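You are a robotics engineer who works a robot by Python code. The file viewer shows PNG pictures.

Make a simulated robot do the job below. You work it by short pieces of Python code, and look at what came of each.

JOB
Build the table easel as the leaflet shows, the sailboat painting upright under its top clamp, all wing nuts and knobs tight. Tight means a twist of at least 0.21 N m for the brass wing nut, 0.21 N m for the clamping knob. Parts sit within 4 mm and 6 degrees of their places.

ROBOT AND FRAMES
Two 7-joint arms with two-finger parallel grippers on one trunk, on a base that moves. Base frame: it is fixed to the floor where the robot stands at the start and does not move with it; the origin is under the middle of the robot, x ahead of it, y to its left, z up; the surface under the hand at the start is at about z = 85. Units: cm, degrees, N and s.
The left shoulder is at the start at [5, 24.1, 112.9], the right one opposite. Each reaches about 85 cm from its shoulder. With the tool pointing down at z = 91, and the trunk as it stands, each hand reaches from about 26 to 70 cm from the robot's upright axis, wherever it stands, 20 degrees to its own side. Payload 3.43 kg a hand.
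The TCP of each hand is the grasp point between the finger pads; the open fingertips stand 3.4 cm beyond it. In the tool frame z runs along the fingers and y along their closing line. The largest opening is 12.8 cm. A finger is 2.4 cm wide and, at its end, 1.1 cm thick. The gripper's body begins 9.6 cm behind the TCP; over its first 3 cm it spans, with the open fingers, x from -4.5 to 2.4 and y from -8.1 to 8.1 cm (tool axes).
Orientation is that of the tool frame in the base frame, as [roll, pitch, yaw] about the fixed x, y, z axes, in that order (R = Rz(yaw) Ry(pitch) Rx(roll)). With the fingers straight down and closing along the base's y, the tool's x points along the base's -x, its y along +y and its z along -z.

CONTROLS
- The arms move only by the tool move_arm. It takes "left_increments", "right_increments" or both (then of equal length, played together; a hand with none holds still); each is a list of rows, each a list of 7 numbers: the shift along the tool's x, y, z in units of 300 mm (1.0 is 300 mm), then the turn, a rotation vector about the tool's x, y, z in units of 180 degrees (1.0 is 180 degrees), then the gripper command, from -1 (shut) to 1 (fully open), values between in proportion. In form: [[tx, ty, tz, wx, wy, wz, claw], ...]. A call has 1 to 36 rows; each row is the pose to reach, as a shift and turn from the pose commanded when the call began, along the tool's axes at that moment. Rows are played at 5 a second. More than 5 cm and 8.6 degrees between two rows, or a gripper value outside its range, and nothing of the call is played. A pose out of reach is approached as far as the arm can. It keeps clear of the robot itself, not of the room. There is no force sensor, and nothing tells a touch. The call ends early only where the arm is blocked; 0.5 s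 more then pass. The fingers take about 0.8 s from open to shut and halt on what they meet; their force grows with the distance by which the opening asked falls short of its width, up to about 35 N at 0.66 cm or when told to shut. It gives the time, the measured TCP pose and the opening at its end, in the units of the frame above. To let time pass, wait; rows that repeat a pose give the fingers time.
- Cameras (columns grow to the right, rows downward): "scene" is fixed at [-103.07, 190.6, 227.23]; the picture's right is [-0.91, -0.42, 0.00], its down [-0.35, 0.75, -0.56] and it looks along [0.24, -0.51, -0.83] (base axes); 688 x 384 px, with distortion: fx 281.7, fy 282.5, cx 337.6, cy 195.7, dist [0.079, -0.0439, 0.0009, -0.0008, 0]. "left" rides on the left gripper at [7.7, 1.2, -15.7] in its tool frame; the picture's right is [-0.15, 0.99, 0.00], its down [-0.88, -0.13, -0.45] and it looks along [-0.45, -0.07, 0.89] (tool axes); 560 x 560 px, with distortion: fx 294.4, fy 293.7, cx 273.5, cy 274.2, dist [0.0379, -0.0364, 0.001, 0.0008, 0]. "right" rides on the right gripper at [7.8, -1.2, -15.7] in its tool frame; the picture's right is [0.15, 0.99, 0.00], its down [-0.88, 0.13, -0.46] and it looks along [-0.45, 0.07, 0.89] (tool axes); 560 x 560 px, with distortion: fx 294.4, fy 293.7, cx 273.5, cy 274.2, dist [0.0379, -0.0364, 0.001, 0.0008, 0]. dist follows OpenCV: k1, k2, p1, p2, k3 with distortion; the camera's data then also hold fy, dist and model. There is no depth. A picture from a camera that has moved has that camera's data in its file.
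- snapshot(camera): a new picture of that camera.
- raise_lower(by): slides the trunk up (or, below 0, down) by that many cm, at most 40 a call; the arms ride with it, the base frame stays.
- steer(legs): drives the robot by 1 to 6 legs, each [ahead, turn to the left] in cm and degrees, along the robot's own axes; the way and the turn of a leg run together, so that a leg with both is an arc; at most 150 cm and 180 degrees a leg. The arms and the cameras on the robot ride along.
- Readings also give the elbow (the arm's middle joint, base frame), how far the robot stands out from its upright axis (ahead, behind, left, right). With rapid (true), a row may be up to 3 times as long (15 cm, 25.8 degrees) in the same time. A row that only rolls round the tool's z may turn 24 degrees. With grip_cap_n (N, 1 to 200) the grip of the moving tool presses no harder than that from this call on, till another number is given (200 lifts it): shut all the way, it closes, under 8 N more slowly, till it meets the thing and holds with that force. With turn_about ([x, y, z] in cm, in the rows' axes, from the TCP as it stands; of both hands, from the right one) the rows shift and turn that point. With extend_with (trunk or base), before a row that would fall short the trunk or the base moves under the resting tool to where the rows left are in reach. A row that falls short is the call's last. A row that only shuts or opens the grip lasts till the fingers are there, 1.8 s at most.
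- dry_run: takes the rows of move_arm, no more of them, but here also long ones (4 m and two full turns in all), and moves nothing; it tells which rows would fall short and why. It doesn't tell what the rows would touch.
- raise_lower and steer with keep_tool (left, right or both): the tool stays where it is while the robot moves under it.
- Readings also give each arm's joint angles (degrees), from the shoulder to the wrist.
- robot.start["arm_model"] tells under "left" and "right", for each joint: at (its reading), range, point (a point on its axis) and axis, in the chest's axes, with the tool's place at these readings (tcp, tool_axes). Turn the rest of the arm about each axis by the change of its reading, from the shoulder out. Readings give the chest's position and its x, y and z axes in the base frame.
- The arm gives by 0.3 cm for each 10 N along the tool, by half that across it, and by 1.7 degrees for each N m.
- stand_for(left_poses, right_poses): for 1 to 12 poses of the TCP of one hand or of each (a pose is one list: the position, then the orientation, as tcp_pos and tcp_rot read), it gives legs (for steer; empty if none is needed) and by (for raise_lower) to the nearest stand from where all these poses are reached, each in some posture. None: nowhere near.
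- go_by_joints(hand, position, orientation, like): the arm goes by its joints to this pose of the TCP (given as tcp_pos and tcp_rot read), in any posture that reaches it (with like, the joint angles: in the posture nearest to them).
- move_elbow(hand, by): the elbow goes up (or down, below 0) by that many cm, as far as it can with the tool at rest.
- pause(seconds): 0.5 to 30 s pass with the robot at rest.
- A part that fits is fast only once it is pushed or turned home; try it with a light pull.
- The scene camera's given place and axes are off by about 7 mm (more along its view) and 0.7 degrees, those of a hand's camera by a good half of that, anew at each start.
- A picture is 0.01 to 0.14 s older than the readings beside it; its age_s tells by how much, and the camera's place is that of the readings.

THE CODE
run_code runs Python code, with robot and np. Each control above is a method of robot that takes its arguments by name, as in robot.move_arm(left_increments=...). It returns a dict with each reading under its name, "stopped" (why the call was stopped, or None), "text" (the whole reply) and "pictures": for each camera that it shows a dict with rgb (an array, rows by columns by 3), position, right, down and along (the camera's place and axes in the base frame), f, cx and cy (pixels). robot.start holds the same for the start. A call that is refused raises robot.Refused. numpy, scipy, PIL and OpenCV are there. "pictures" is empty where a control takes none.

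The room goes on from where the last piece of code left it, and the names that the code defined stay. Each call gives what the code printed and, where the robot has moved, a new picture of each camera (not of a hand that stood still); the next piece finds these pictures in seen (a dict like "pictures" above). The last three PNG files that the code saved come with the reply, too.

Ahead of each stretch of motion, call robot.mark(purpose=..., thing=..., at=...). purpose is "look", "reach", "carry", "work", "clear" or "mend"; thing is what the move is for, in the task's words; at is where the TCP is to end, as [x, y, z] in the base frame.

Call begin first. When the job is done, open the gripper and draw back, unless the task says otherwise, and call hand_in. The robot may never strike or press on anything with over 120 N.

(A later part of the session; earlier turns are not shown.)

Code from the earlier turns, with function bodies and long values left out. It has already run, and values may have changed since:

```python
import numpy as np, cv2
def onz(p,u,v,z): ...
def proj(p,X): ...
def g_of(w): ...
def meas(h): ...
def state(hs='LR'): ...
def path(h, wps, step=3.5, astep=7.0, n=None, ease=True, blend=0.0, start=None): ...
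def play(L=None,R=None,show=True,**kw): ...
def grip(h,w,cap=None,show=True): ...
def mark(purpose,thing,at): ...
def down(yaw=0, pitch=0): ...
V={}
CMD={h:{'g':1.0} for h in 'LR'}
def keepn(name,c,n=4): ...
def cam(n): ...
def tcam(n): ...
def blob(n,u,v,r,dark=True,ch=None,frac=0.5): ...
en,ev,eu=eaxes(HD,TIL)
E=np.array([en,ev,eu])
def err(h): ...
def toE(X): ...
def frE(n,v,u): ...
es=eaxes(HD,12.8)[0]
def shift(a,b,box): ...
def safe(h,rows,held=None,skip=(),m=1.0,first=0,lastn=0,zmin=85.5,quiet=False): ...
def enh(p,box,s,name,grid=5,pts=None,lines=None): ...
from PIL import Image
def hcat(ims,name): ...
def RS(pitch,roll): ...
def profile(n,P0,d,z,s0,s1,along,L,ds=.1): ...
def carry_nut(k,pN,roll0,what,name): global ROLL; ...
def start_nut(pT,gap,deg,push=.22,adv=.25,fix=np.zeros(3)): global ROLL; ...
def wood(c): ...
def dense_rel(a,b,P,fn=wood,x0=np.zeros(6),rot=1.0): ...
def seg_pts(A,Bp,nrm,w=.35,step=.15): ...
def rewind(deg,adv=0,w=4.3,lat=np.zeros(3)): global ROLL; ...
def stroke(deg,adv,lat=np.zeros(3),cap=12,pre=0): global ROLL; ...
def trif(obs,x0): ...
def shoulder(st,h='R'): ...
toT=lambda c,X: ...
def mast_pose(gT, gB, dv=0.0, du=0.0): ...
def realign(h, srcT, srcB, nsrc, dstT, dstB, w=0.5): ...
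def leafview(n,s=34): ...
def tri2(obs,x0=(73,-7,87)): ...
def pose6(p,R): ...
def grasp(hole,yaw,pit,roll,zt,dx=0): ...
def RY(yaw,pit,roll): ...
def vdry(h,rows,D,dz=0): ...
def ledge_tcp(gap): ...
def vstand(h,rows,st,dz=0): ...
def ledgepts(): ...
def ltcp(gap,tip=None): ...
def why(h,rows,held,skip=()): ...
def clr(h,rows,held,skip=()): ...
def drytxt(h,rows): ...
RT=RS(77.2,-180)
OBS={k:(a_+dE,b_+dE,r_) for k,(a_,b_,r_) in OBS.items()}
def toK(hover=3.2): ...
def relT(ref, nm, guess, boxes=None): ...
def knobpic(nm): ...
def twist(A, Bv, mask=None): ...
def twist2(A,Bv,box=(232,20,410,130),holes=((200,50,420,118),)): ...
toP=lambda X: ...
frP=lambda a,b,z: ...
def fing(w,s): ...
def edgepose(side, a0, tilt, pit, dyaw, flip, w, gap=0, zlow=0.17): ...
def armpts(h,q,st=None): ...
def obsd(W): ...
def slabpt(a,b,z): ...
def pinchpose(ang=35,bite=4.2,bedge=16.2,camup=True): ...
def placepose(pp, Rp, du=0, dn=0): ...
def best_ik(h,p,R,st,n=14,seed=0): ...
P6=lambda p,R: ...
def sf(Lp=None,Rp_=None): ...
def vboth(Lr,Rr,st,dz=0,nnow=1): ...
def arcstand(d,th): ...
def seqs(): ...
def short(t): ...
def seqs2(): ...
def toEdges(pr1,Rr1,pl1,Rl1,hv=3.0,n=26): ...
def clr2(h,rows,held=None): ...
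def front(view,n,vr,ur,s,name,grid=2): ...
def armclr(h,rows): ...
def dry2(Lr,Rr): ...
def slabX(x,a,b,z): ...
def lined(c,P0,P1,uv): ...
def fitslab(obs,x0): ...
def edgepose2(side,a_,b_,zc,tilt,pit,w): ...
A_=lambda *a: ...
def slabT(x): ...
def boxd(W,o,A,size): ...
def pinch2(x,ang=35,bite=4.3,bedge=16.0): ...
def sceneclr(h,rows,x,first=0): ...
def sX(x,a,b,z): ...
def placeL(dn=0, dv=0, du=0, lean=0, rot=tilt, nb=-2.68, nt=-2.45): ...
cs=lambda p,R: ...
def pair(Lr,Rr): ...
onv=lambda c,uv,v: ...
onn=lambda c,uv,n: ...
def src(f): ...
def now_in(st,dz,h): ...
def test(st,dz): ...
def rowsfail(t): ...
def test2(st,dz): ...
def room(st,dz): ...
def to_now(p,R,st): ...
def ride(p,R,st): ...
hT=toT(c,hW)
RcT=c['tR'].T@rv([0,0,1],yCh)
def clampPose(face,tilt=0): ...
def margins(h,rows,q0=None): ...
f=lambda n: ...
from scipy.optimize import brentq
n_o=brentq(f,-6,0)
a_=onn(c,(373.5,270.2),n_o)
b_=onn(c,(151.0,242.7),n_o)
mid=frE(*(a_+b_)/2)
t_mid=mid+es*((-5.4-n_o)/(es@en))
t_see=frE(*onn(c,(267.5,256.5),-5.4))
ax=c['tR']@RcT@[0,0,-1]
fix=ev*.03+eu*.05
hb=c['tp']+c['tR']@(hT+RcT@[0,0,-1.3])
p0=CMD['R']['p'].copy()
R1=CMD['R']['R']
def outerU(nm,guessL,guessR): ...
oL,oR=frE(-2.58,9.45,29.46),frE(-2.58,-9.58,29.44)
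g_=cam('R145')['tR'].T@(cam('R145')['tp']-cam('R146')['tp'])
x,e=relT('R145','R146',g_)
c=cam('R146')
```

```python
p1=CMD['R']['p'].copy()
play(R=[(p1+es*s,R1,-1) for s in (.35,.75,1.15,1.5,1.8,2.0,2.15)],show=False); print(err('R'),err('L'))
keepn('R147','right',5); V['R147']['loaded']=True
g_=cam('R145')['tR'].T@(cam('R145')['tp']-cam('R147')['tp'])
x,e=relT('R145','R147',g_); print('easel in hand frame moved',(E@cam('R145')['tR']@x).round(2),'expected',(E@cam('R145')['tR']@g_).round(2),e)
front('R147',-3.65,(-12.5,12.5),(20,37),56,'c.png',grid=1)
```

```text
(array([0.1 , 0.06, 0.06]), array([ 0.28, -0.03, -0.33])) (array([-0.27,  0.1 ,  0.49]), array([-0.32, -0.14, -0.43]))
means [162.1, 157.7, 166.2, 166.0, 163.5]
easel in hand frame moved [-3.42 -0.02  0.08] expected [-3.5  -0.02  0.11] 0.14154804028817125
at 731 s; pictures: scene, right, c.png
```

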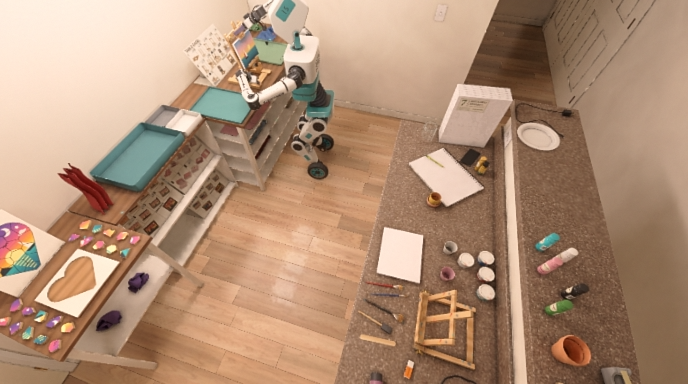

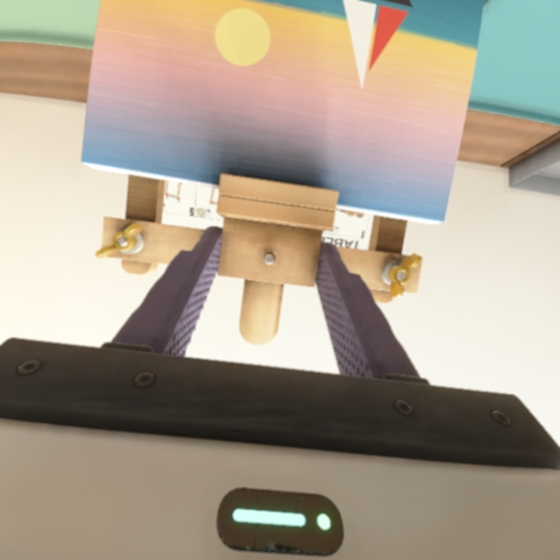

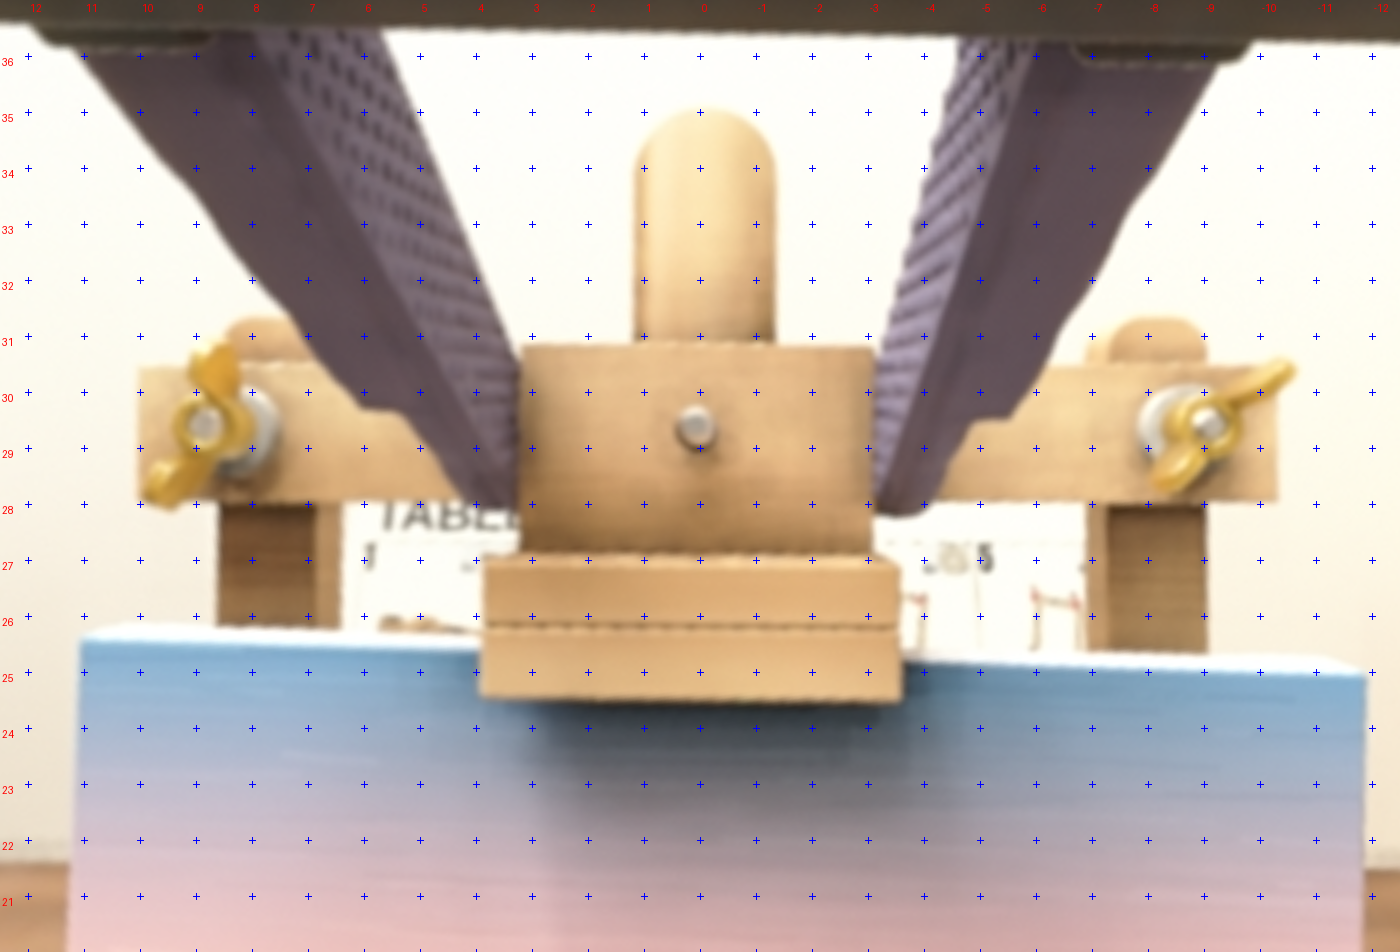

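```python
OBS['clampB']=(frE(-2.8,-2.3,29.3),frE(-2.8,2.3,29.3),1.7); OBS['clampBar']=(frE(-4.1,-2.6,25.95),frE(-4.1,2.6,25.95),1.3)
c=cam('R141'); uvw=blob('R141',226,180.5,5); wpos=onz(c,*uvw,85.8); print(uvw,wpos)
RW5=down(98); gW=g_of(2.6)
pW5=np.array([62.08,4.22,88.85])+np.array([.14,-.99,0])*.15
p1=CMD['R']['p'].copy(); R1=CMD['R']['R']; g8=g_of(7.8)
wps=[(p1-es*4.5,R1,g8),(np.array([41.5,12,119.5]),RY(12,42,-25),g_of(5)),(np.array([53,-1,106.]),RY(10,18,-70),gW),(pW5+[0,0,6],RW5,gW),(pW5+[0,0,1.8],RW5,gW)]
rowsR=[(p1,R1,g8)]*2+path('R',wps,blend=2.0,start=(p1,R1,g8)); print(len(rowsR),margins('R',rowsR)[0])
print(safe('R',rowsR,first=5)); why('R',rowsR[5:],None) if False else None; print(armclr('R',rowsR))
print([toE(p).round(1) for p,R,g in rowsR[:9]])
```

```text
(225.97, 180.38) [62.03  4.24 85.8 ]
23 j4 125 j6 -101 j7 -58..87 e 0.00
clearance 2.5 at nRU row 5 of 23, lowest 87.2 OK
True
((np.float64(9.7), 'cbu', 19), array([ 101.,   50., -101.,   73.,   98.,  -89.,  -58.]))
[array([-5.7,  0. , 30.1]), array([-5.7,  0. , 30.1]), array([-7.3,  0. , 30.2]), array([-9.5, -1.4, 29.6]), array([-10.9,  -3.8,  28.7]), array([-12.3,  -6.2,  27.8]), array([-13.2,  -9.1,  26.7]), array([-13.5, -11.8,  25.4]), array([-13.4, -14.3,  24.1])]
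at 731 s; pictures: scene
```

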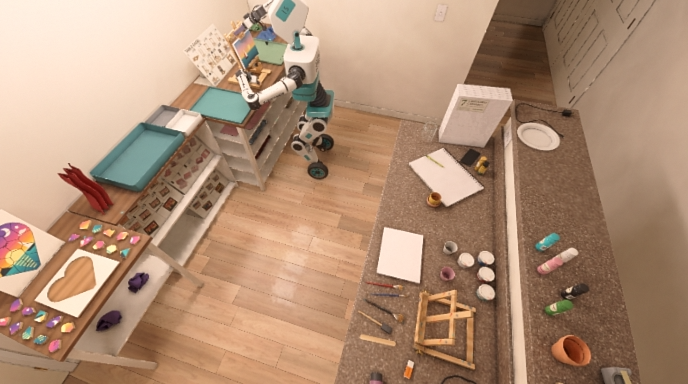

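```python
ret=[(p1-es*s,R1,g8) for s in (0,0,1.2,2.8,4.4)]
wps=[(p1-es*6.5-ev*2.5,RS(53,-4),g8),(np.array([41.0,12,119.5]),RY(12,42,-25),g_of(5)),(np.array([53,-1,106.]),RY(10,18,-70),gW),(pW5+[0,0,6],RW5,gW),(pW5+[0,0,1.8],RW5,gW)]
rowsR=ret+path('R',wps,blend=2.0,start=ret[-1],ease=False)[:-1]+[(pW5+[0,0,2.4],RW5,gW),(pW5+[0,0,1.8],RW5,gW)]
print(len(rowsR),[toE(p).round(1) for p,R,g in rowsR[:9]],[p.round(1) for p,R,g in rowsR[-5:]])
ok=safe('R',rowsR,first=5,m=2)
if ok:
    mark('clear','top clamp',ret[-1][0]); 
    play(R=ret[:2],show=False)
    mark('reach','washer',pW5)
    play(R=rowsR[2:],show=False); state()
    keepn('R148','right',5); c=cam('R148'); uv=proj(c,[[62.08,4.22,85.8]])[0]; print(uv)
    enh(V['R148'],(uv[0]-45,uv[1]-45,uv[0]+45,uv[1]+45),9,'a.png',pts=[uv])
```

```text
24 [array([-5.7,  0. , 30.1]), array([-5.7,  0. , 30.1]), array([-6.9,  0. , 30.2]), array([-8.5,  0. , 30.2]), array([-10.1,   0. ,  30.2]), array([-11.8,  -2.6,  29.8]), array([-12.8,  -5.5,  28.6]), array([-13.8,  -8.4,  27.4]), array([-14.2, -11.2,  25.9])] [array([58.5,  2.1, 99.1]), array([60.1,  2.9, 96.5]), array([61.8,  3.9, 93.9]), array([62.1,  4.1, 91.2]), array([62.1,  4.1, 90.6])]
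clearance 2.7 at clampB row 5 of 24, lowest 87.2 OK
L pos [38.56 37.02 90.58] rot [179.8  45.4  98.4] w 0.01 | meas-cmd [-0.18  0.07  0.54] [-0.37 -0.2  -0.35] 
   q [77.8, 42.6, -81.3, 104.3, 112.5, -58.0, -46.6] elbow [12.79, 72.87, 106.26]
R pos [62.09  4.1  90.56] rot [179.7   0.2 -81.9] w 2.61 | meas-cmd [-0.01  0.03 -0.09] [0.16 0.33 0.1 ] 
   q [100.7, 48.9, -101.8, 71.5, 98.2, -88.9, -58.8] elbow [37.6, -13.56, 114.83]
t 737.0 stopped None base [-1.51, 22.35, 17.7] chest [-1.29, 22.45, 110.92]
means [169.5, 168.3, 179.4, 176.8, 181.3]
[269.03 244.65]
at 737 s; pictures: scene, right, a.png
```

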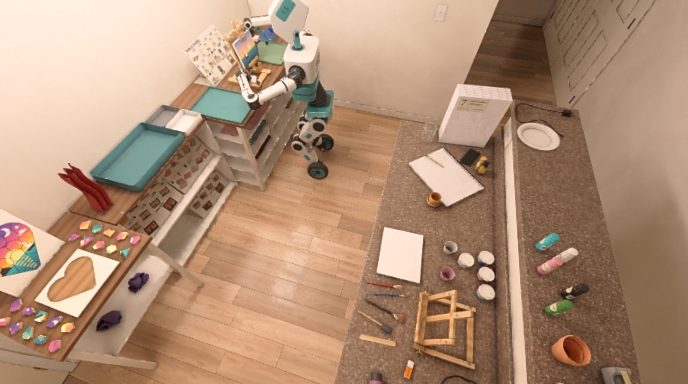

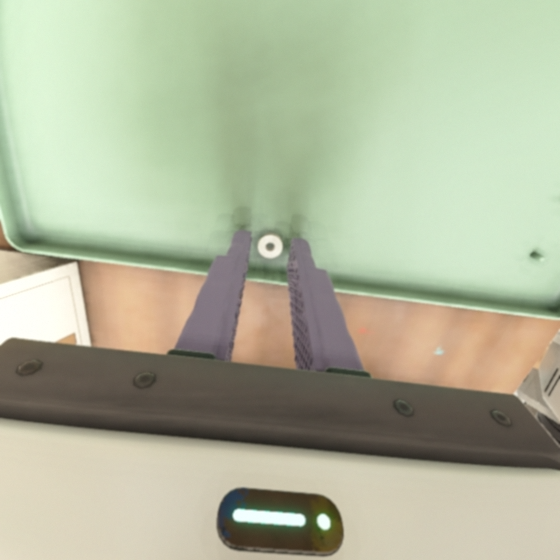

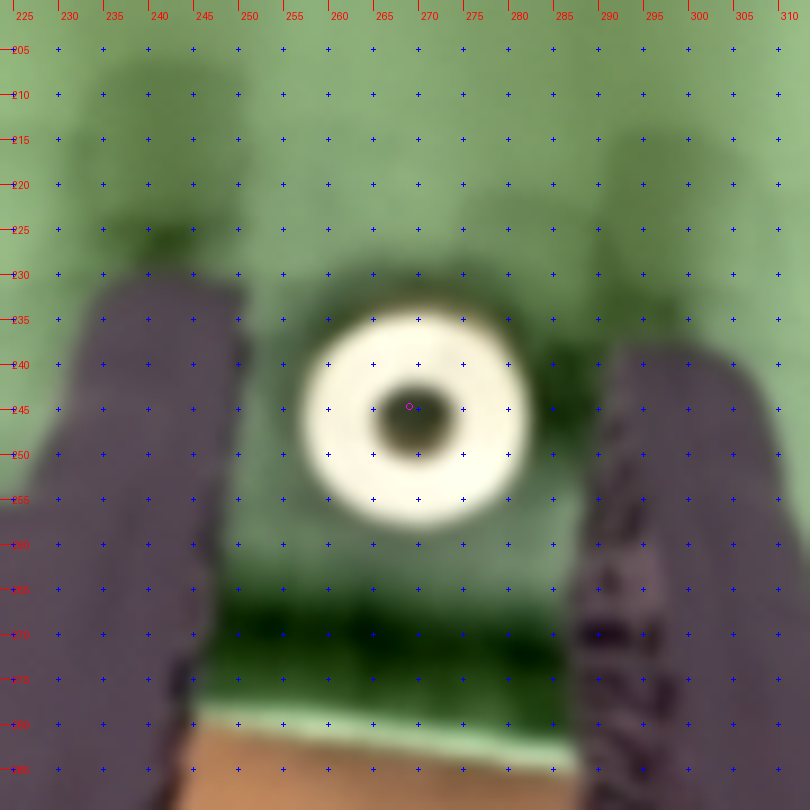

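```python
c=cam('R148'); wpos=onz(c,269.7,246.3,85.8); wb=onz(c,267,265,85.4); wt=onz(c,266,280,87.1)
print(wpos,toT(c,wpos),'wall base',toT(c,wb),'rim',toT(c,wt))
for k in ['R101','R102','R103','R104','R105','R106','R107']: print(k,cam(k)['tp'].round(2))
```

```text
[62.    4.33 85.8 ] [-0.27  0.06  4.8 ] wall base [-1.99  0.1   5.2 ] rim [-2.39  0.12  3.5 ]
R101 [ 55.47 -21.76  92.34]
R102 [ 55.48 -21.41  88.8 ]
R103 [37.63 25.65 98.79]
R104 [39.79 26.01 98.18]
R105 [39.83 26.04 98.43]
R106 [40.91 26.24 98.49]
R107 [40.65 26.24 98.48]
at 737 s; pictures: none, as the robot has not moved
```

```python
gp=CMD['R']['p']+RW5@np.array([-.17,.06,0]); gp[2]=88.9
mark('reach','washer',gp)
play(R=[(gp+[0,0,z],RW5,gW) for z in (1.1,.5,.15,0)],show=False); print(meas('R')[0])
grip('R',0,show=False); state('R')
keepn('R149','right',5); V['R149']['loaded']=True
enh(V['R149'],(230,215,310,295),10,'a.png',pts=proj(tcam('R149'),[[-.1,0,3.05]]))
```

```text
[62.12  4.07 88.85]
R pos [62.08  4.08 88.9 ] rot [179.8   0.2 -81.9] w 1.66 | meas-cmd [ 0.06 -0.15  0.  ] [0.17 0.23 0.1 ] 
   q [98.8, 49.1, -101.8, 72.3, 97.3, -86.9, -58.1] elbow [37.93, -13.54, 113.8]
t 738.8 stopped None base [-1.51, 22.35, 17.7] chest [-1.29, 22.45, 110.92]
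means [171.7, 163.4, 173.4, 178.8, 166.0]
at 739 s; pictures: scene, right, a.png
```

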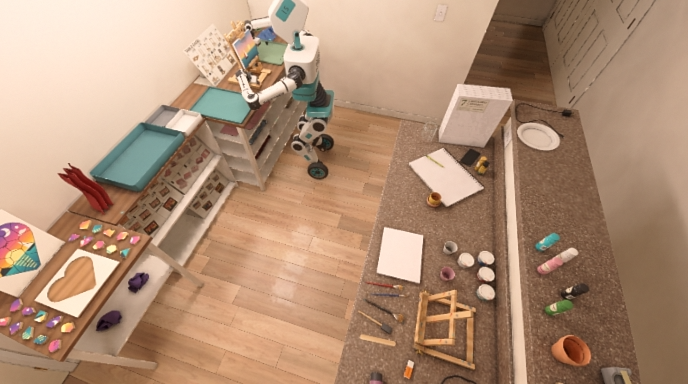

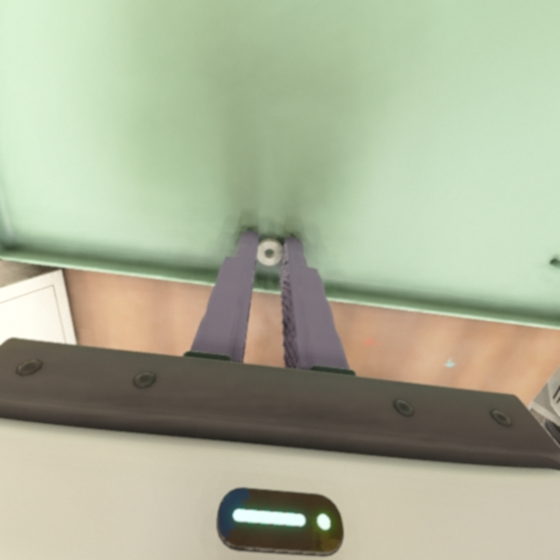

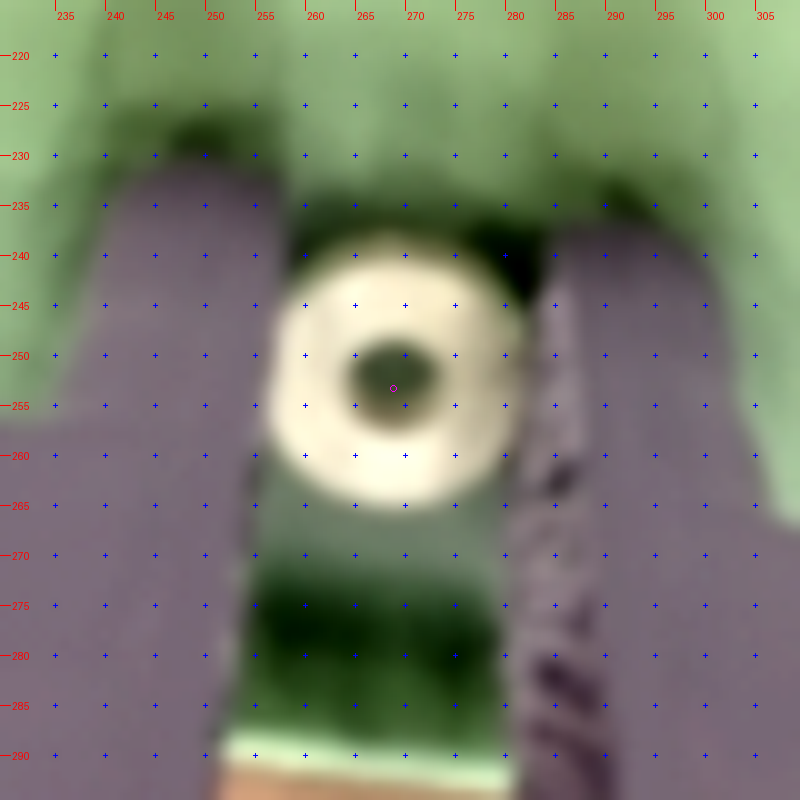

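```python
t=tcam('R149'); wT=onz(t,268.9,253.0,3.1); print(wT)
tipU=frE(-5.4,-0.01,29.33)
p1=CMD['R']['p'].copy(); pT5=tipU-es*1.5-RT@(wT+[0,0,.35])
wps=[(p1+[0,-.2,5],RW5,-1),(np.array([53,-1,106.]),RY(10,18,-105),-1),(np.array([41.5,12,118.5]),RY(12,45,-148),-1),(pT5-es*2.2-ev*1.0,RS(75,-177),-1),(pT5,RT,-1)]
rowsR=path('R',wps,blend=2.0); print(len(rowsR),margins('R',rowsR)[0],armclr('R',rowsR))
ok=safe('R',rowsR,first=1,m=1.0); why('R',rowsR,None)
if ok:
    mark('carry','washer',pT5)
    play(R=rowsR,show=False); state(); print(err('R'))
    keepn('R150','right',6); V['R150']['loaded']=True; c=cam('R150')
    enh(V['R150'],(245,215,295,275),14,'a.png',pts=proj(c,[tipU,c['tp']+c['tR']@wT,c['tp']+c['tR']@(wT+[0,0,1.85])]))
    front('R150',-3.65,(-12.5,12.5),(20,37),56,'c.png',grid=1)
```

```text
[-0.09  0.    3.1 ]
22 j4 131 j6 -104 j7 -76..-57 e 0.00 ((np.float64(9.5), 'cbu', 2), array([ 139.,   26.,  -94.,  128.,   62., -101.,  -76.]))
clearance 1.5 at stuC row 21 of 22, lowest 88.2 OK
   stuC (np.float64(1.5), 21, 'hand', array([ 0. , -0.8,  3.4]))
   clampBar (np.float64(2.4), 21, 'hand', array([-1.2,  0.8,  3.4]))
   clampB (np.float64(2.5), 21, 'hand', array([ 0. , -0.8,  3.4]))
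   mast (np.float64(3.6), 21, 'hand', array([ 1.2, -0.8,  3.4]))
   pt8 (np.float64(4.1), 21, 'hand', array([-1.2,  0.8,  3.4]))
L pos [38.56 37.02 90.58] rot [179.7  45.4  98.4] w 0.01 | meas-cmd [-0.18  0.07  0.54] [-0.36 -0.27 -0.28] 
   q [77.7, 42.6, -81.4, 104.2, 112.4, -57.9, -46.7] elbow [12.79, 72.87, 106.26]
R pos [ 44.94  26.79 123.01] rot [-179.6  -77.1    8.4] w 1.66 | meas-cmd [ 0.14 -0.05 -0.13] [ 0.07  0.11 -0.1 ] 
   q [141.0, 26.3, -96.3, 127.9, 62.6, -98.8, -75.0] elbow [31.72, -4.9, 133.14]
t 743.7 stopped None base [-1.51, 22.35, 17.7] chest [-1.33, 22.4, 111.07]
(array([ 0.15, -0.07, -0.1 ]), array([ 0.11,  0.1 , -0.08]))
means [195.0, 196.3, 171.9, 184.7, 188.4, 195.7]
at 744 s; pictures: scene, right, a.png, c.png
```

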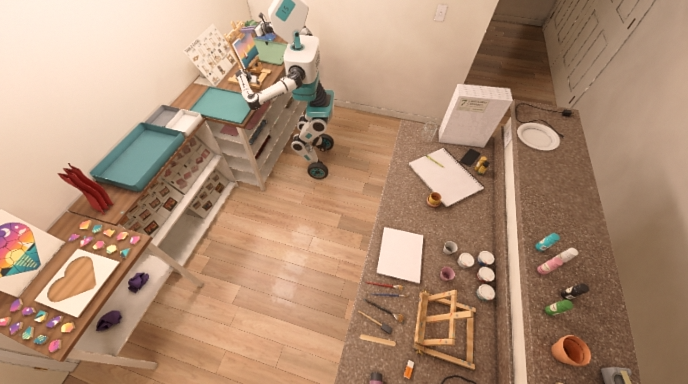

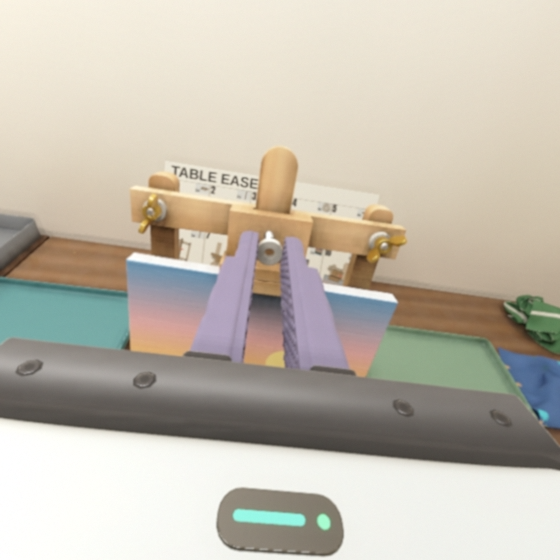

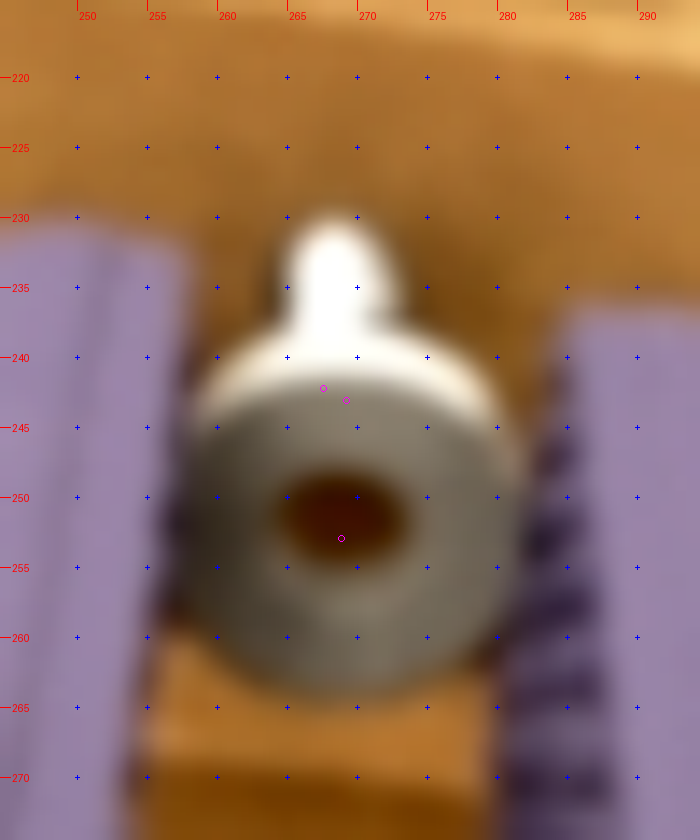

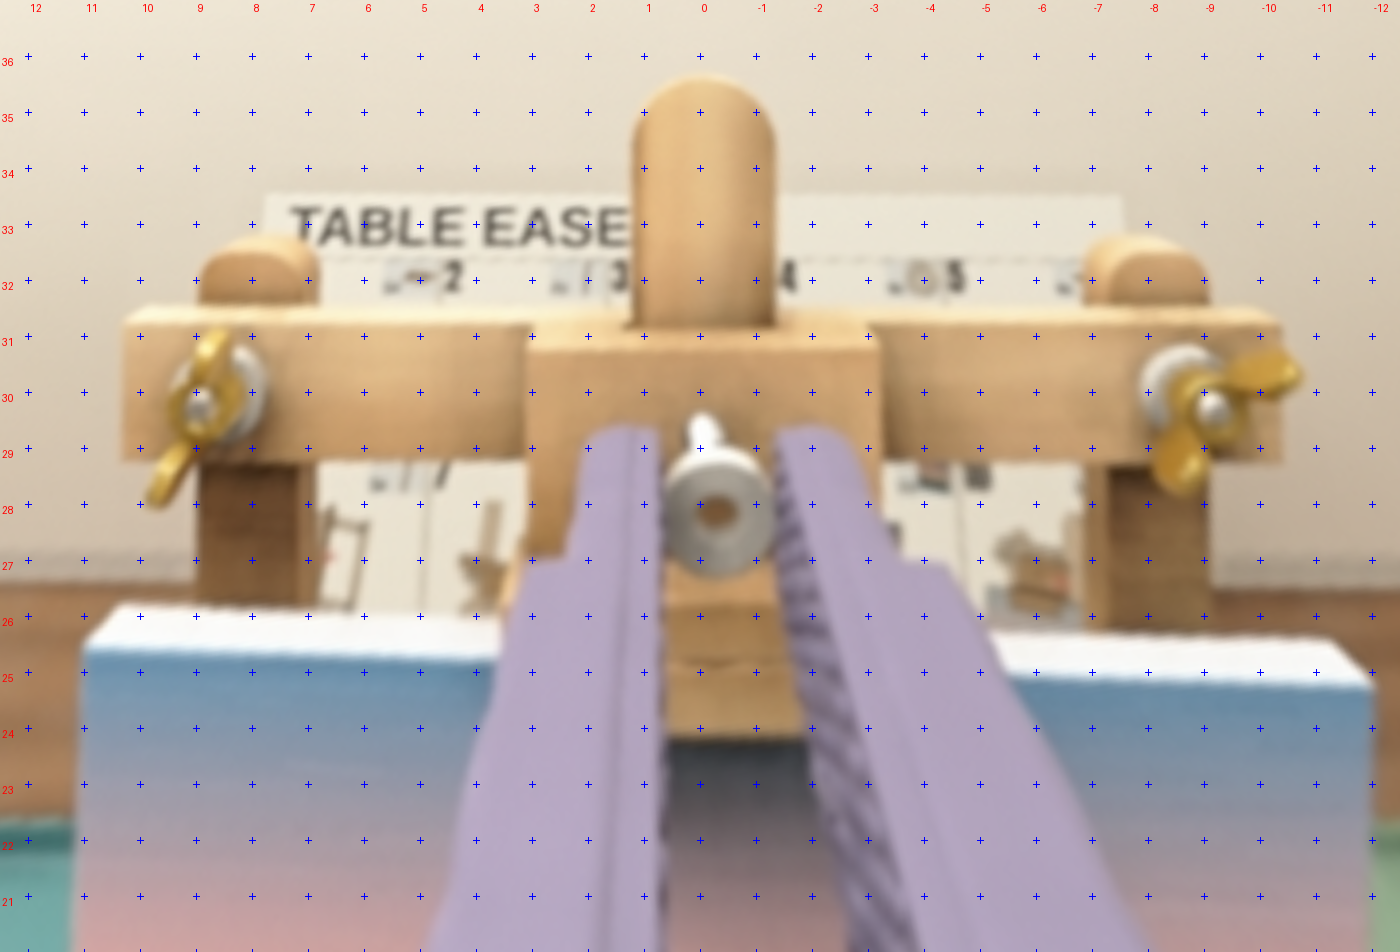

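```python
enh(V['R150'],(132,195,172,230),15,'t1.png',grid=5); enh(V['R150'],(362,228,402,263),15,'t2.png',grid=5)
hcat(['t1.png','t2.png'],'a.png')
enh(V['R147'],(104,224,144,259),13,'t1.png',grid=5); enh(V['R147'],(382,257,422,292),13,'t2.png',grid=5); enh(V['R147'],(255,242,285,277),13,'t3.png',grid=5)
hcat(['t1.png','t3.png','t2.png'],'b.png')
c=cam('R150'); print('root',onn(c,(268.4,233.8),-3.65),'washer back',toE(c['tp']+c['tR']@(wT+[0,0,.35])))
```

```text
root [-3.65 -0.04 29.34] washer back [-6.72 -0.15 29.23]
at 744 s; pictures: t2.png, t3.png, b.png
```

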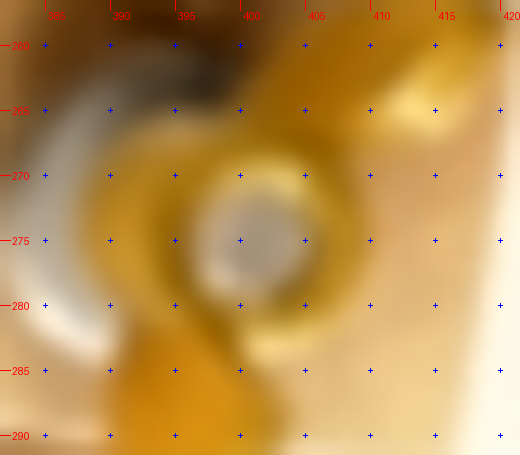

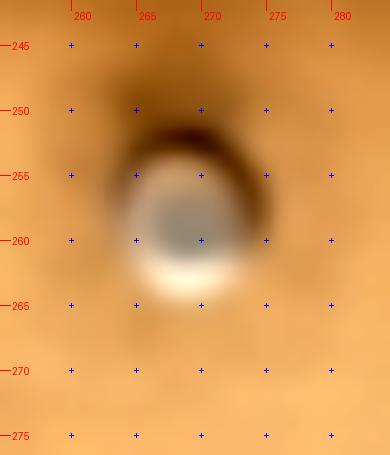

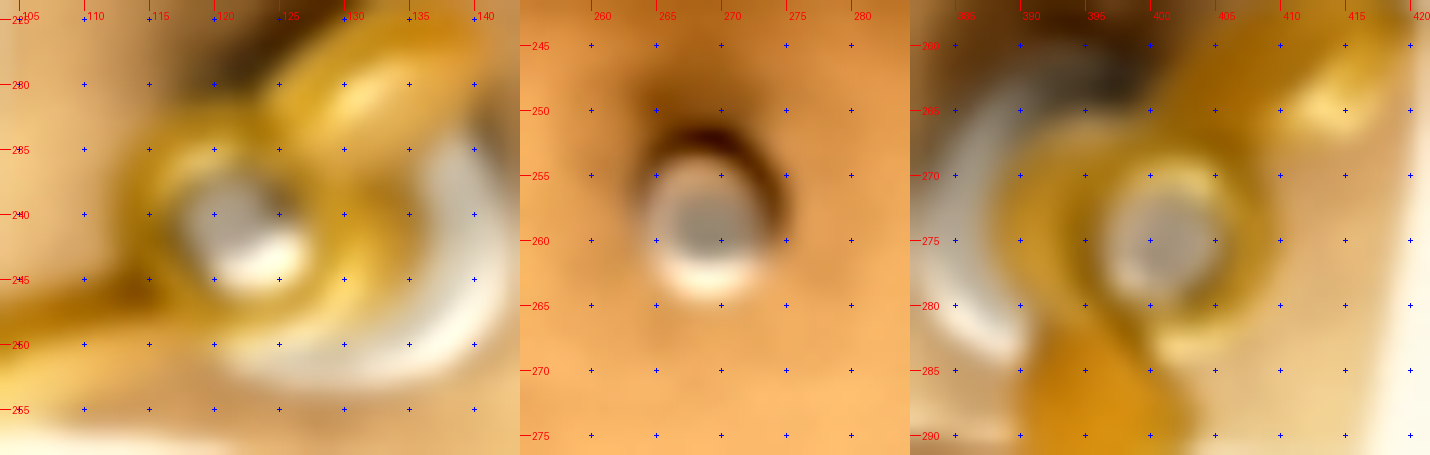

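```python
p0=CMD['R']['p'].copy(); d=en*1.1+ev*.11+eu*.12
mark('carry','washer',p0+d)
play(R=[(p0+d-es*s,RT,-1) for s in (.7,.3,.08,0)],show=False); print(err('R'))
def wview(nm,gap=.2):
    keepn(nm,'right',6); V[nm]['loaded']=True; c=cam(nm)
    wb=toE(c['tp']+c['tR']@(wT+[0,0,.35])); print('washer back',wb)
    g=-5.4-wb[0]; ex=proj(tcam(nm),[wT,wT+[0,0,.35],wT+[0,0,.35+g],wT+[0,0,.35+g+1.75]]); print(ex)
    enh(V[nm],(252,225,286,270),20,'a.png',grid=2,pts=ex)
wview('R151')
```

```text
(array([0.01, 0.02, 0.1 ]), array([0.11, 0.2 , 0.22]))
means [192.9, 185.4, 182.8, 194.8, 191.6, 184.7]
washer back [-5.76  0.09 29.57]
[[268.9  253.  ]
 [268.96 251.01]
 [269.03 249.  ]
 [269.31 240.17]]
at 745 s; pictures: scene, right, a.png
```

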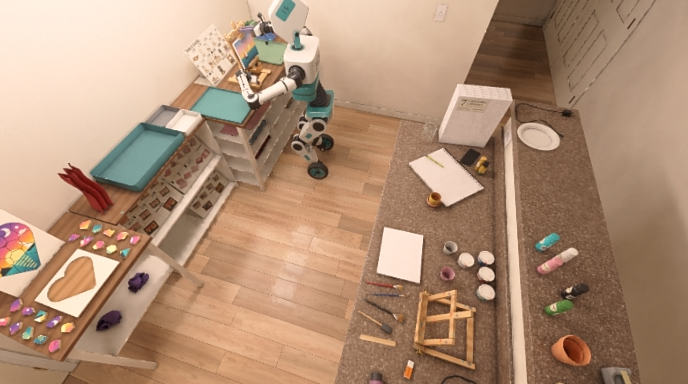

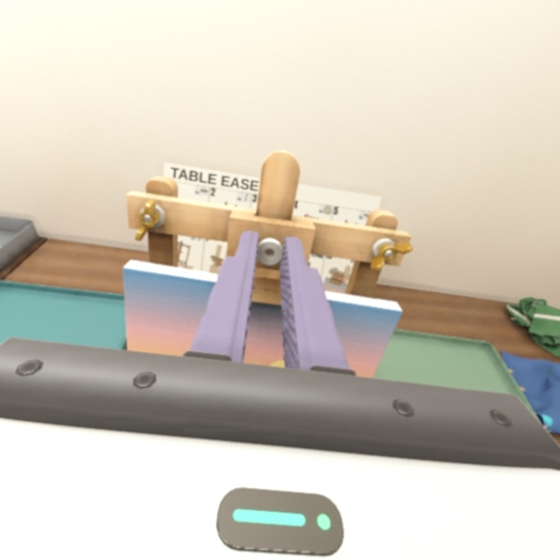

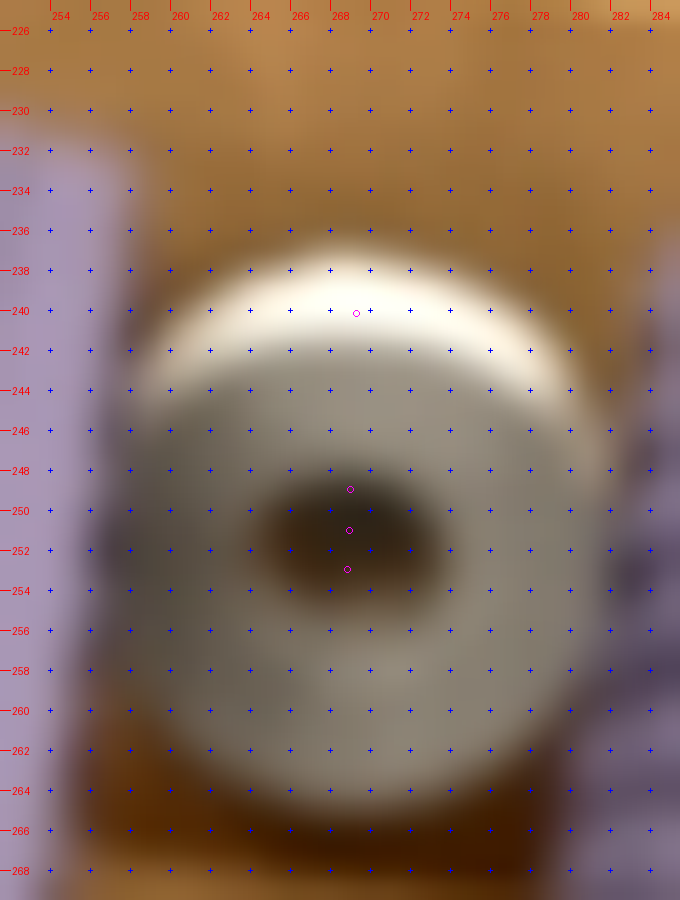

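```python
c=cam('R150')
enh(V['R150'],(132,195,172,230),15,'t1.png',grid=5); enh(V['R150'],(362,228,402,263),15,'t2.png',grid=5)
hcat(['t1.png','t2.png'],'b.png')
oL,oR=frE(-2.58,9.43,29.42),frE(-2.58,-9.58,29.42); print(proj(c,[oL,oR]))
REFA,REFB=toT(c,oL),toT(c,oR)
def rel(nm,ref='R150'):
    g_=cam(ref)['tR'].T@(cam(ref)['tp']-cam(nm)['tp']); x,e=relT(ref,nm,g_); M=E@cam(ref)['tR']
    print('hand moved (pictures)',-(M@x).round(2),'readings',-(M@g_).round(2),round(e,2)); return x
x=rel('R151')
rootT=toT(c,frE(*onn(c,(268.4,233.8),-3.65))); tipT=rootT-c['tR'].T@es*1.75
print('tip in tool (R150)',tipT,'now',tipT+x,'washer back',wT+[0,0,.35], proj(tcam('R151'),[tipT+x]))
rgb=V['R151']['rgb'].astype(float); sub=rgb[244:260,260:278]; print((sub[...,2]/sub[...,0]*100).round(0).astype(int))
```

```text
[[148.68 210.77]
 [383.32 244.7 ]]
hand moved (pictures) [0.94 0.13 0.21] readings [0.95 0.23 0.34] 0.06
tip in tool (R150) [ 0.06 -0.11  4.76] now [-0.16  0.02  3.82] washer back [-0.09  0.    3.45] [[269.21 249.88]]
[[86 86 87 87 88 88 89 88 89 89 89 89 89 89 89 89 90 90]
 [86 86 86 87 87 88 88 89 89 89 89 89 89 89 88 89 89 89]
 [86 85 86 87 87 88 88 89 89 88 89 89 89 89 89 89 89 89]
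 [87 87 87 87 87 88 88 88 88 88 88 89 88 89 88 89 89 88]
 [87 87 87 86 87 86 86 86 86 87 87 87 87 88 89 89 89 88]
 [86 87 87 86 85 83 82 81 82 83 83 85 86 87 88 88 88 88]
 [87 87 86 84 81 77 73 74 77 80 80 81 82 85 87 88 88 89]
 [87 86 85 83 78 72 67 68 73 77 77 75 76 80 85 87 88 89]
 [86 85 85 82 76 69 65 65 68 70 70 70 71 76 82 87 88 89]
 [85 85 85 82 78 72 67 65 65 68 67 68 70 75 82 86 88 89]
 [86 85 85 83 81 78 74 71 69 70 71 72 74 78 83 86 88 88]
 [86 85 85 84 83 82 80 79 78 77 77 77 79 83 86 87 88 88]
 [86 86 85 86 85 86 84 84 84 83 83 83 84 86 87 88 88 88]
 [84 86 85 87 86 86 87 86 86 86 87 87 87 88 88 88 88 89]
 [84 86 86 87 86 87 87 88 88 88 88 88 88 89 88 88 88 89]
 [82 85 86 86 87 86 87 87 88 88 88 88 89 88 88 89 89 89]]
at 745 s; pictures: t1.png, t2.png, b.png
```

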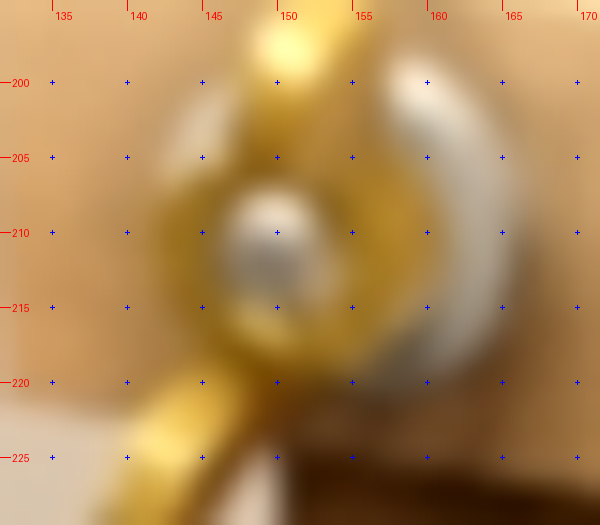

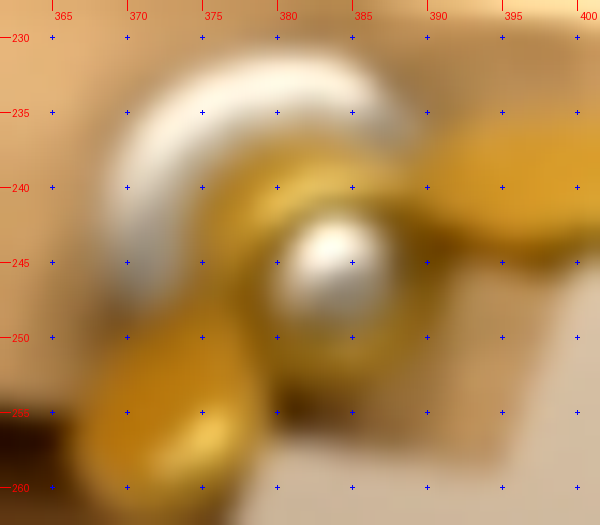

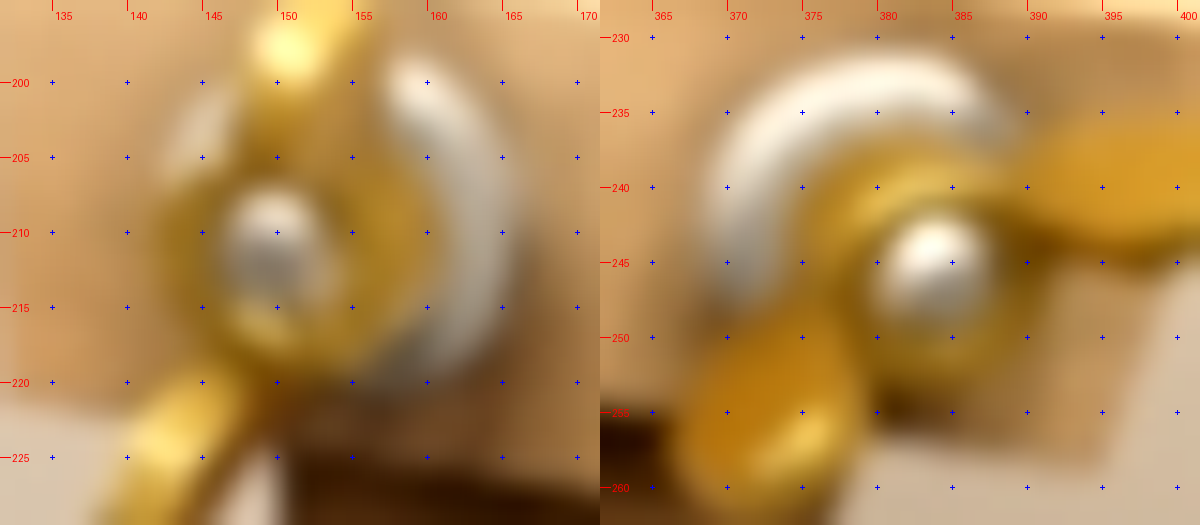

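```python
p0=CMD['R']['p']-eu*.04-ev*.025
mark('carry','washer',p0+es*1.85)
play(R=[(p0+es*s,RT,-1) for s in (.1,.25,.4,.55,.75)],show=False); print(err('R'))
wview('R152'); x=rel('R152'); print('tip in tool now',tipT+x)
```

```text
(array([-0.2 , -0.17, -0.03]), array([ 0.13,  0.1 , -0.08]))
means [201.9, 191.9, 189.6, 201.5, 185.0, 196.2]
washer back [-5.23 -0.11 29.41]
[[268.9  253.  ]
 [268.96 251.01]
 [268.93 251.99]
 [269.23 242.76]]
hand moved (pictures) [1.3  0.06 0.2 ] readings [1.49 0.04 0.18] 0.1
tip in tool now [-0.15 -0.04  3.46]
at 746 s; pictures: scene, right, a.png
```

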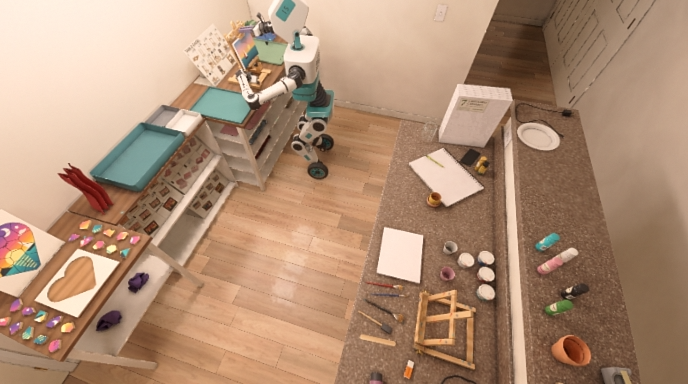

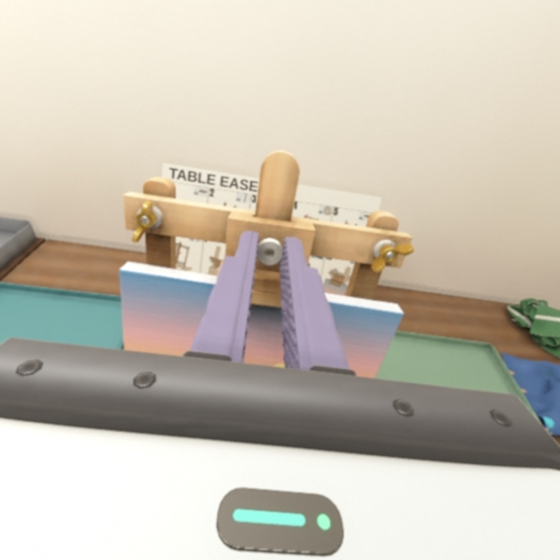

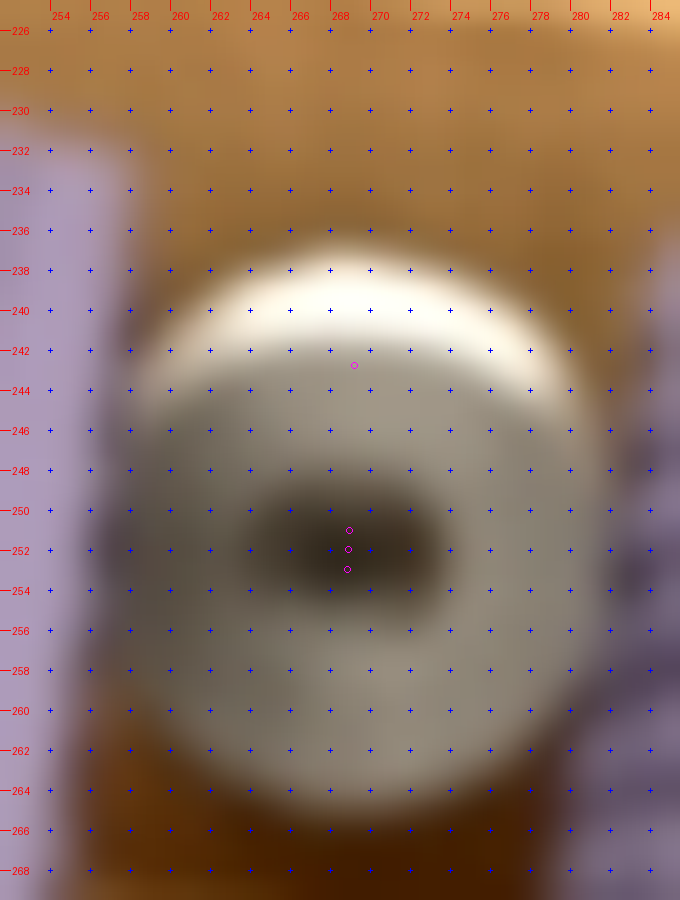

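```python
rgb=V['R152']['rgb'].astype(float); sub=rgb[245:260,261:277]
print('   ',np.arange(261,277))
for r,row in zip(range(245,260),(sub[...,2]/sub[...,0]*100).round(0).astype(int)): print(r,row)
for r,row in zip(range(245,260),(sub[...,1]).round(0).astype(int)): print(r,row)
keepn('L84','left',3); print(shift(V['L83'],V['L84'],(330,190,500,360)))
print(shift(V['R151'],V['R152'],(450,290,550,400)),shift(V['R151'],V['R152'],(10,220,100,330)))
ims=[]
for k in ['R107','R108','R109','R110','R111','R112']:
    enh(V[k],(256,236,284,266),9,'t.png',grid=10); ims.append(Image.open('t.png').copy()); print(k,toE(cam(k)['tp']).round(2))
hcat(ims,'b.png')
```

```text
[261 262 263 264 265 266 267 268 269 270 271 272 273 274 275 276]
245 [86 87 87 88 89 88 88 88 89 88 89 89 89 89 88 88]
246 [87 87 88 87 88 88 88 89 88 88 89 89 89 88 88 88]
247 [86 87 87 87 87 88 87 88 88 88 89 88 89 88 89 88]
248 [86 87 87 87 87 86 86 85 86 86 87 87 88 89 88 88]
249 [86 86 87 87 85 84 83 83 83 83 84 85 87 88 88 88]
250 [86 87 86 85 83 81 82 81 81 81 80 81 84 86 88 88]
251 [86 86 85 84 82 81 81 80 79 79 78 77 80 84 87 88]
252 [85 86 85 84 82 82 81 80 79 79 77 75 79 83 87 88]
253 [85 85 85 83 83 82 82 82 81 79 78 77 79 84 87 88]
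254 [85 85 85 85 84 85 84 83 83 82 82 80 81 85 87 88]
255 [85 85 86 86 86 86 86 86 86 85 84 83 84 87 88 88]
256 [85 86 86 87 88 87 87 88 88 86 86 86 87 88 88 88]
257 [85 87 87 87 88 88 88 88 89 88 88 88 88 88 88 88]
258 [86 86 86 87 88 87 88 88 88 88 88 88 88 88 88 88]
259 [85 86 87 87 87 87 88 88 88 88 88 88 88 88 88 89]
245 [137 136 140 148 154 158 161 165 167 168 168 168 167 167 164 162]
246 [127 131 136 143 149 154 158 161 164 166 167 166 167 165 163 158]
247 [124 130 134 140 143 147 149 152 154 157 159 161 163 163 162 158]
248 [122 128 131 134 136 134 134 134 136 139 142 148 156 160 159 156]
249 [118 123 127 126 121 116 113 114 116 117 120 128 142 152 155 153]
250 [115 119 120 116 106  99  97  97 100 100 100 106 123 142 152 153]
251 [111 115 115 106  97  92  87  84  85  87  87  91 108 133 150 153]
252 [109 112 110 102  96  90  83  79  79  80  83  86 101 128 148 154]
253 [110 112 111 105  99  93  86  81  81  84  87  90 104 130 149 154]
254 [110 114 115 112 108 106 100  96  97 100 102 104 116 138 152 156]
255 [112 117 120 120 121 123 121 119 121 122 121 121 131 147 155 154]
256 [114 119 123 127 130 134 136 138 140 140 138 139 146 153 155 153]
257 [115 120 124 128 133 138 142 148 151 153 154 154 155 155 153 153]
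258 [117 120 124 126 130 136 143 150 155 158 160 160 157 154 153 150]
259 [119 122 125 127 129 133 141 148 152 155 158 157 155 153 153 151]
means [149.5, 150.1, 140.3]
(array([ 0.17, -0.22], dtype=float32), 0.991)
(array([0.82, 1.15], dtype=float32), 0.995) (array([-2.49,  1.12], dtype=float32), 0.997)
R107 [-9.33  0.05  4.5 ]
R108 [-8.85  0.18  4.26]
R109 [-7.73  0.14  4.26]
R110 [-11.73   0.04   4.33]
R111 [  4.9  -49.1    1.41]
R112 [  5.49 -49.25  -1.33]
at 746 s; pictures: t.png, b.png
```

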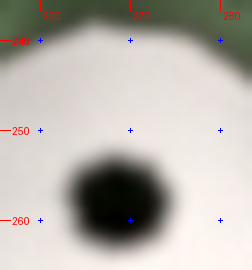

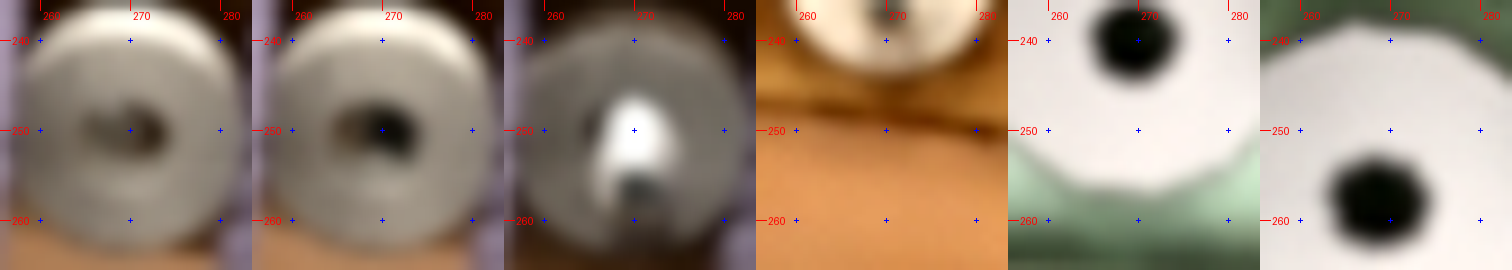

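```python
p0=CMD['R']['p'].copy()
mark('mend','washer',p0+ev*.08-eu*.09)
rows=[(p0+es*a+ev*b+eu*c_,RT,-1) for a,b,c_ in [(-.25,0,0),(-.27,.04,-.045),(-.25,.08,-.09),(-.2,.11,-.12),(-.1,.09,-.10),(0,.08,-.09)]]
play(R=rows,show=False); print(err('R'))
wview('R153'); x=rel('R153'); print('tip in tool now',tipT+x)
```

```text
(array([ 0.09, -0.13, -0.01]), array([ 0.15,  0.2 , -0.18]))
means [167.1, 199.5, 176.5, 192.6, 181.0, 191.6]
washer back [-4.95 -0.01 29.31]
[[268.9  253.  ]
 [268.96 251.01]
 [268.88 253.6 ]
 [269.18 244.14]]
hand moved (pictures) [1.7  0.14 0.04] readings [1.77 0.14 0.09] 0.23
tip in tool now [0.   0.03 3.06]
at 748 s; pictures: scene, a.png
```

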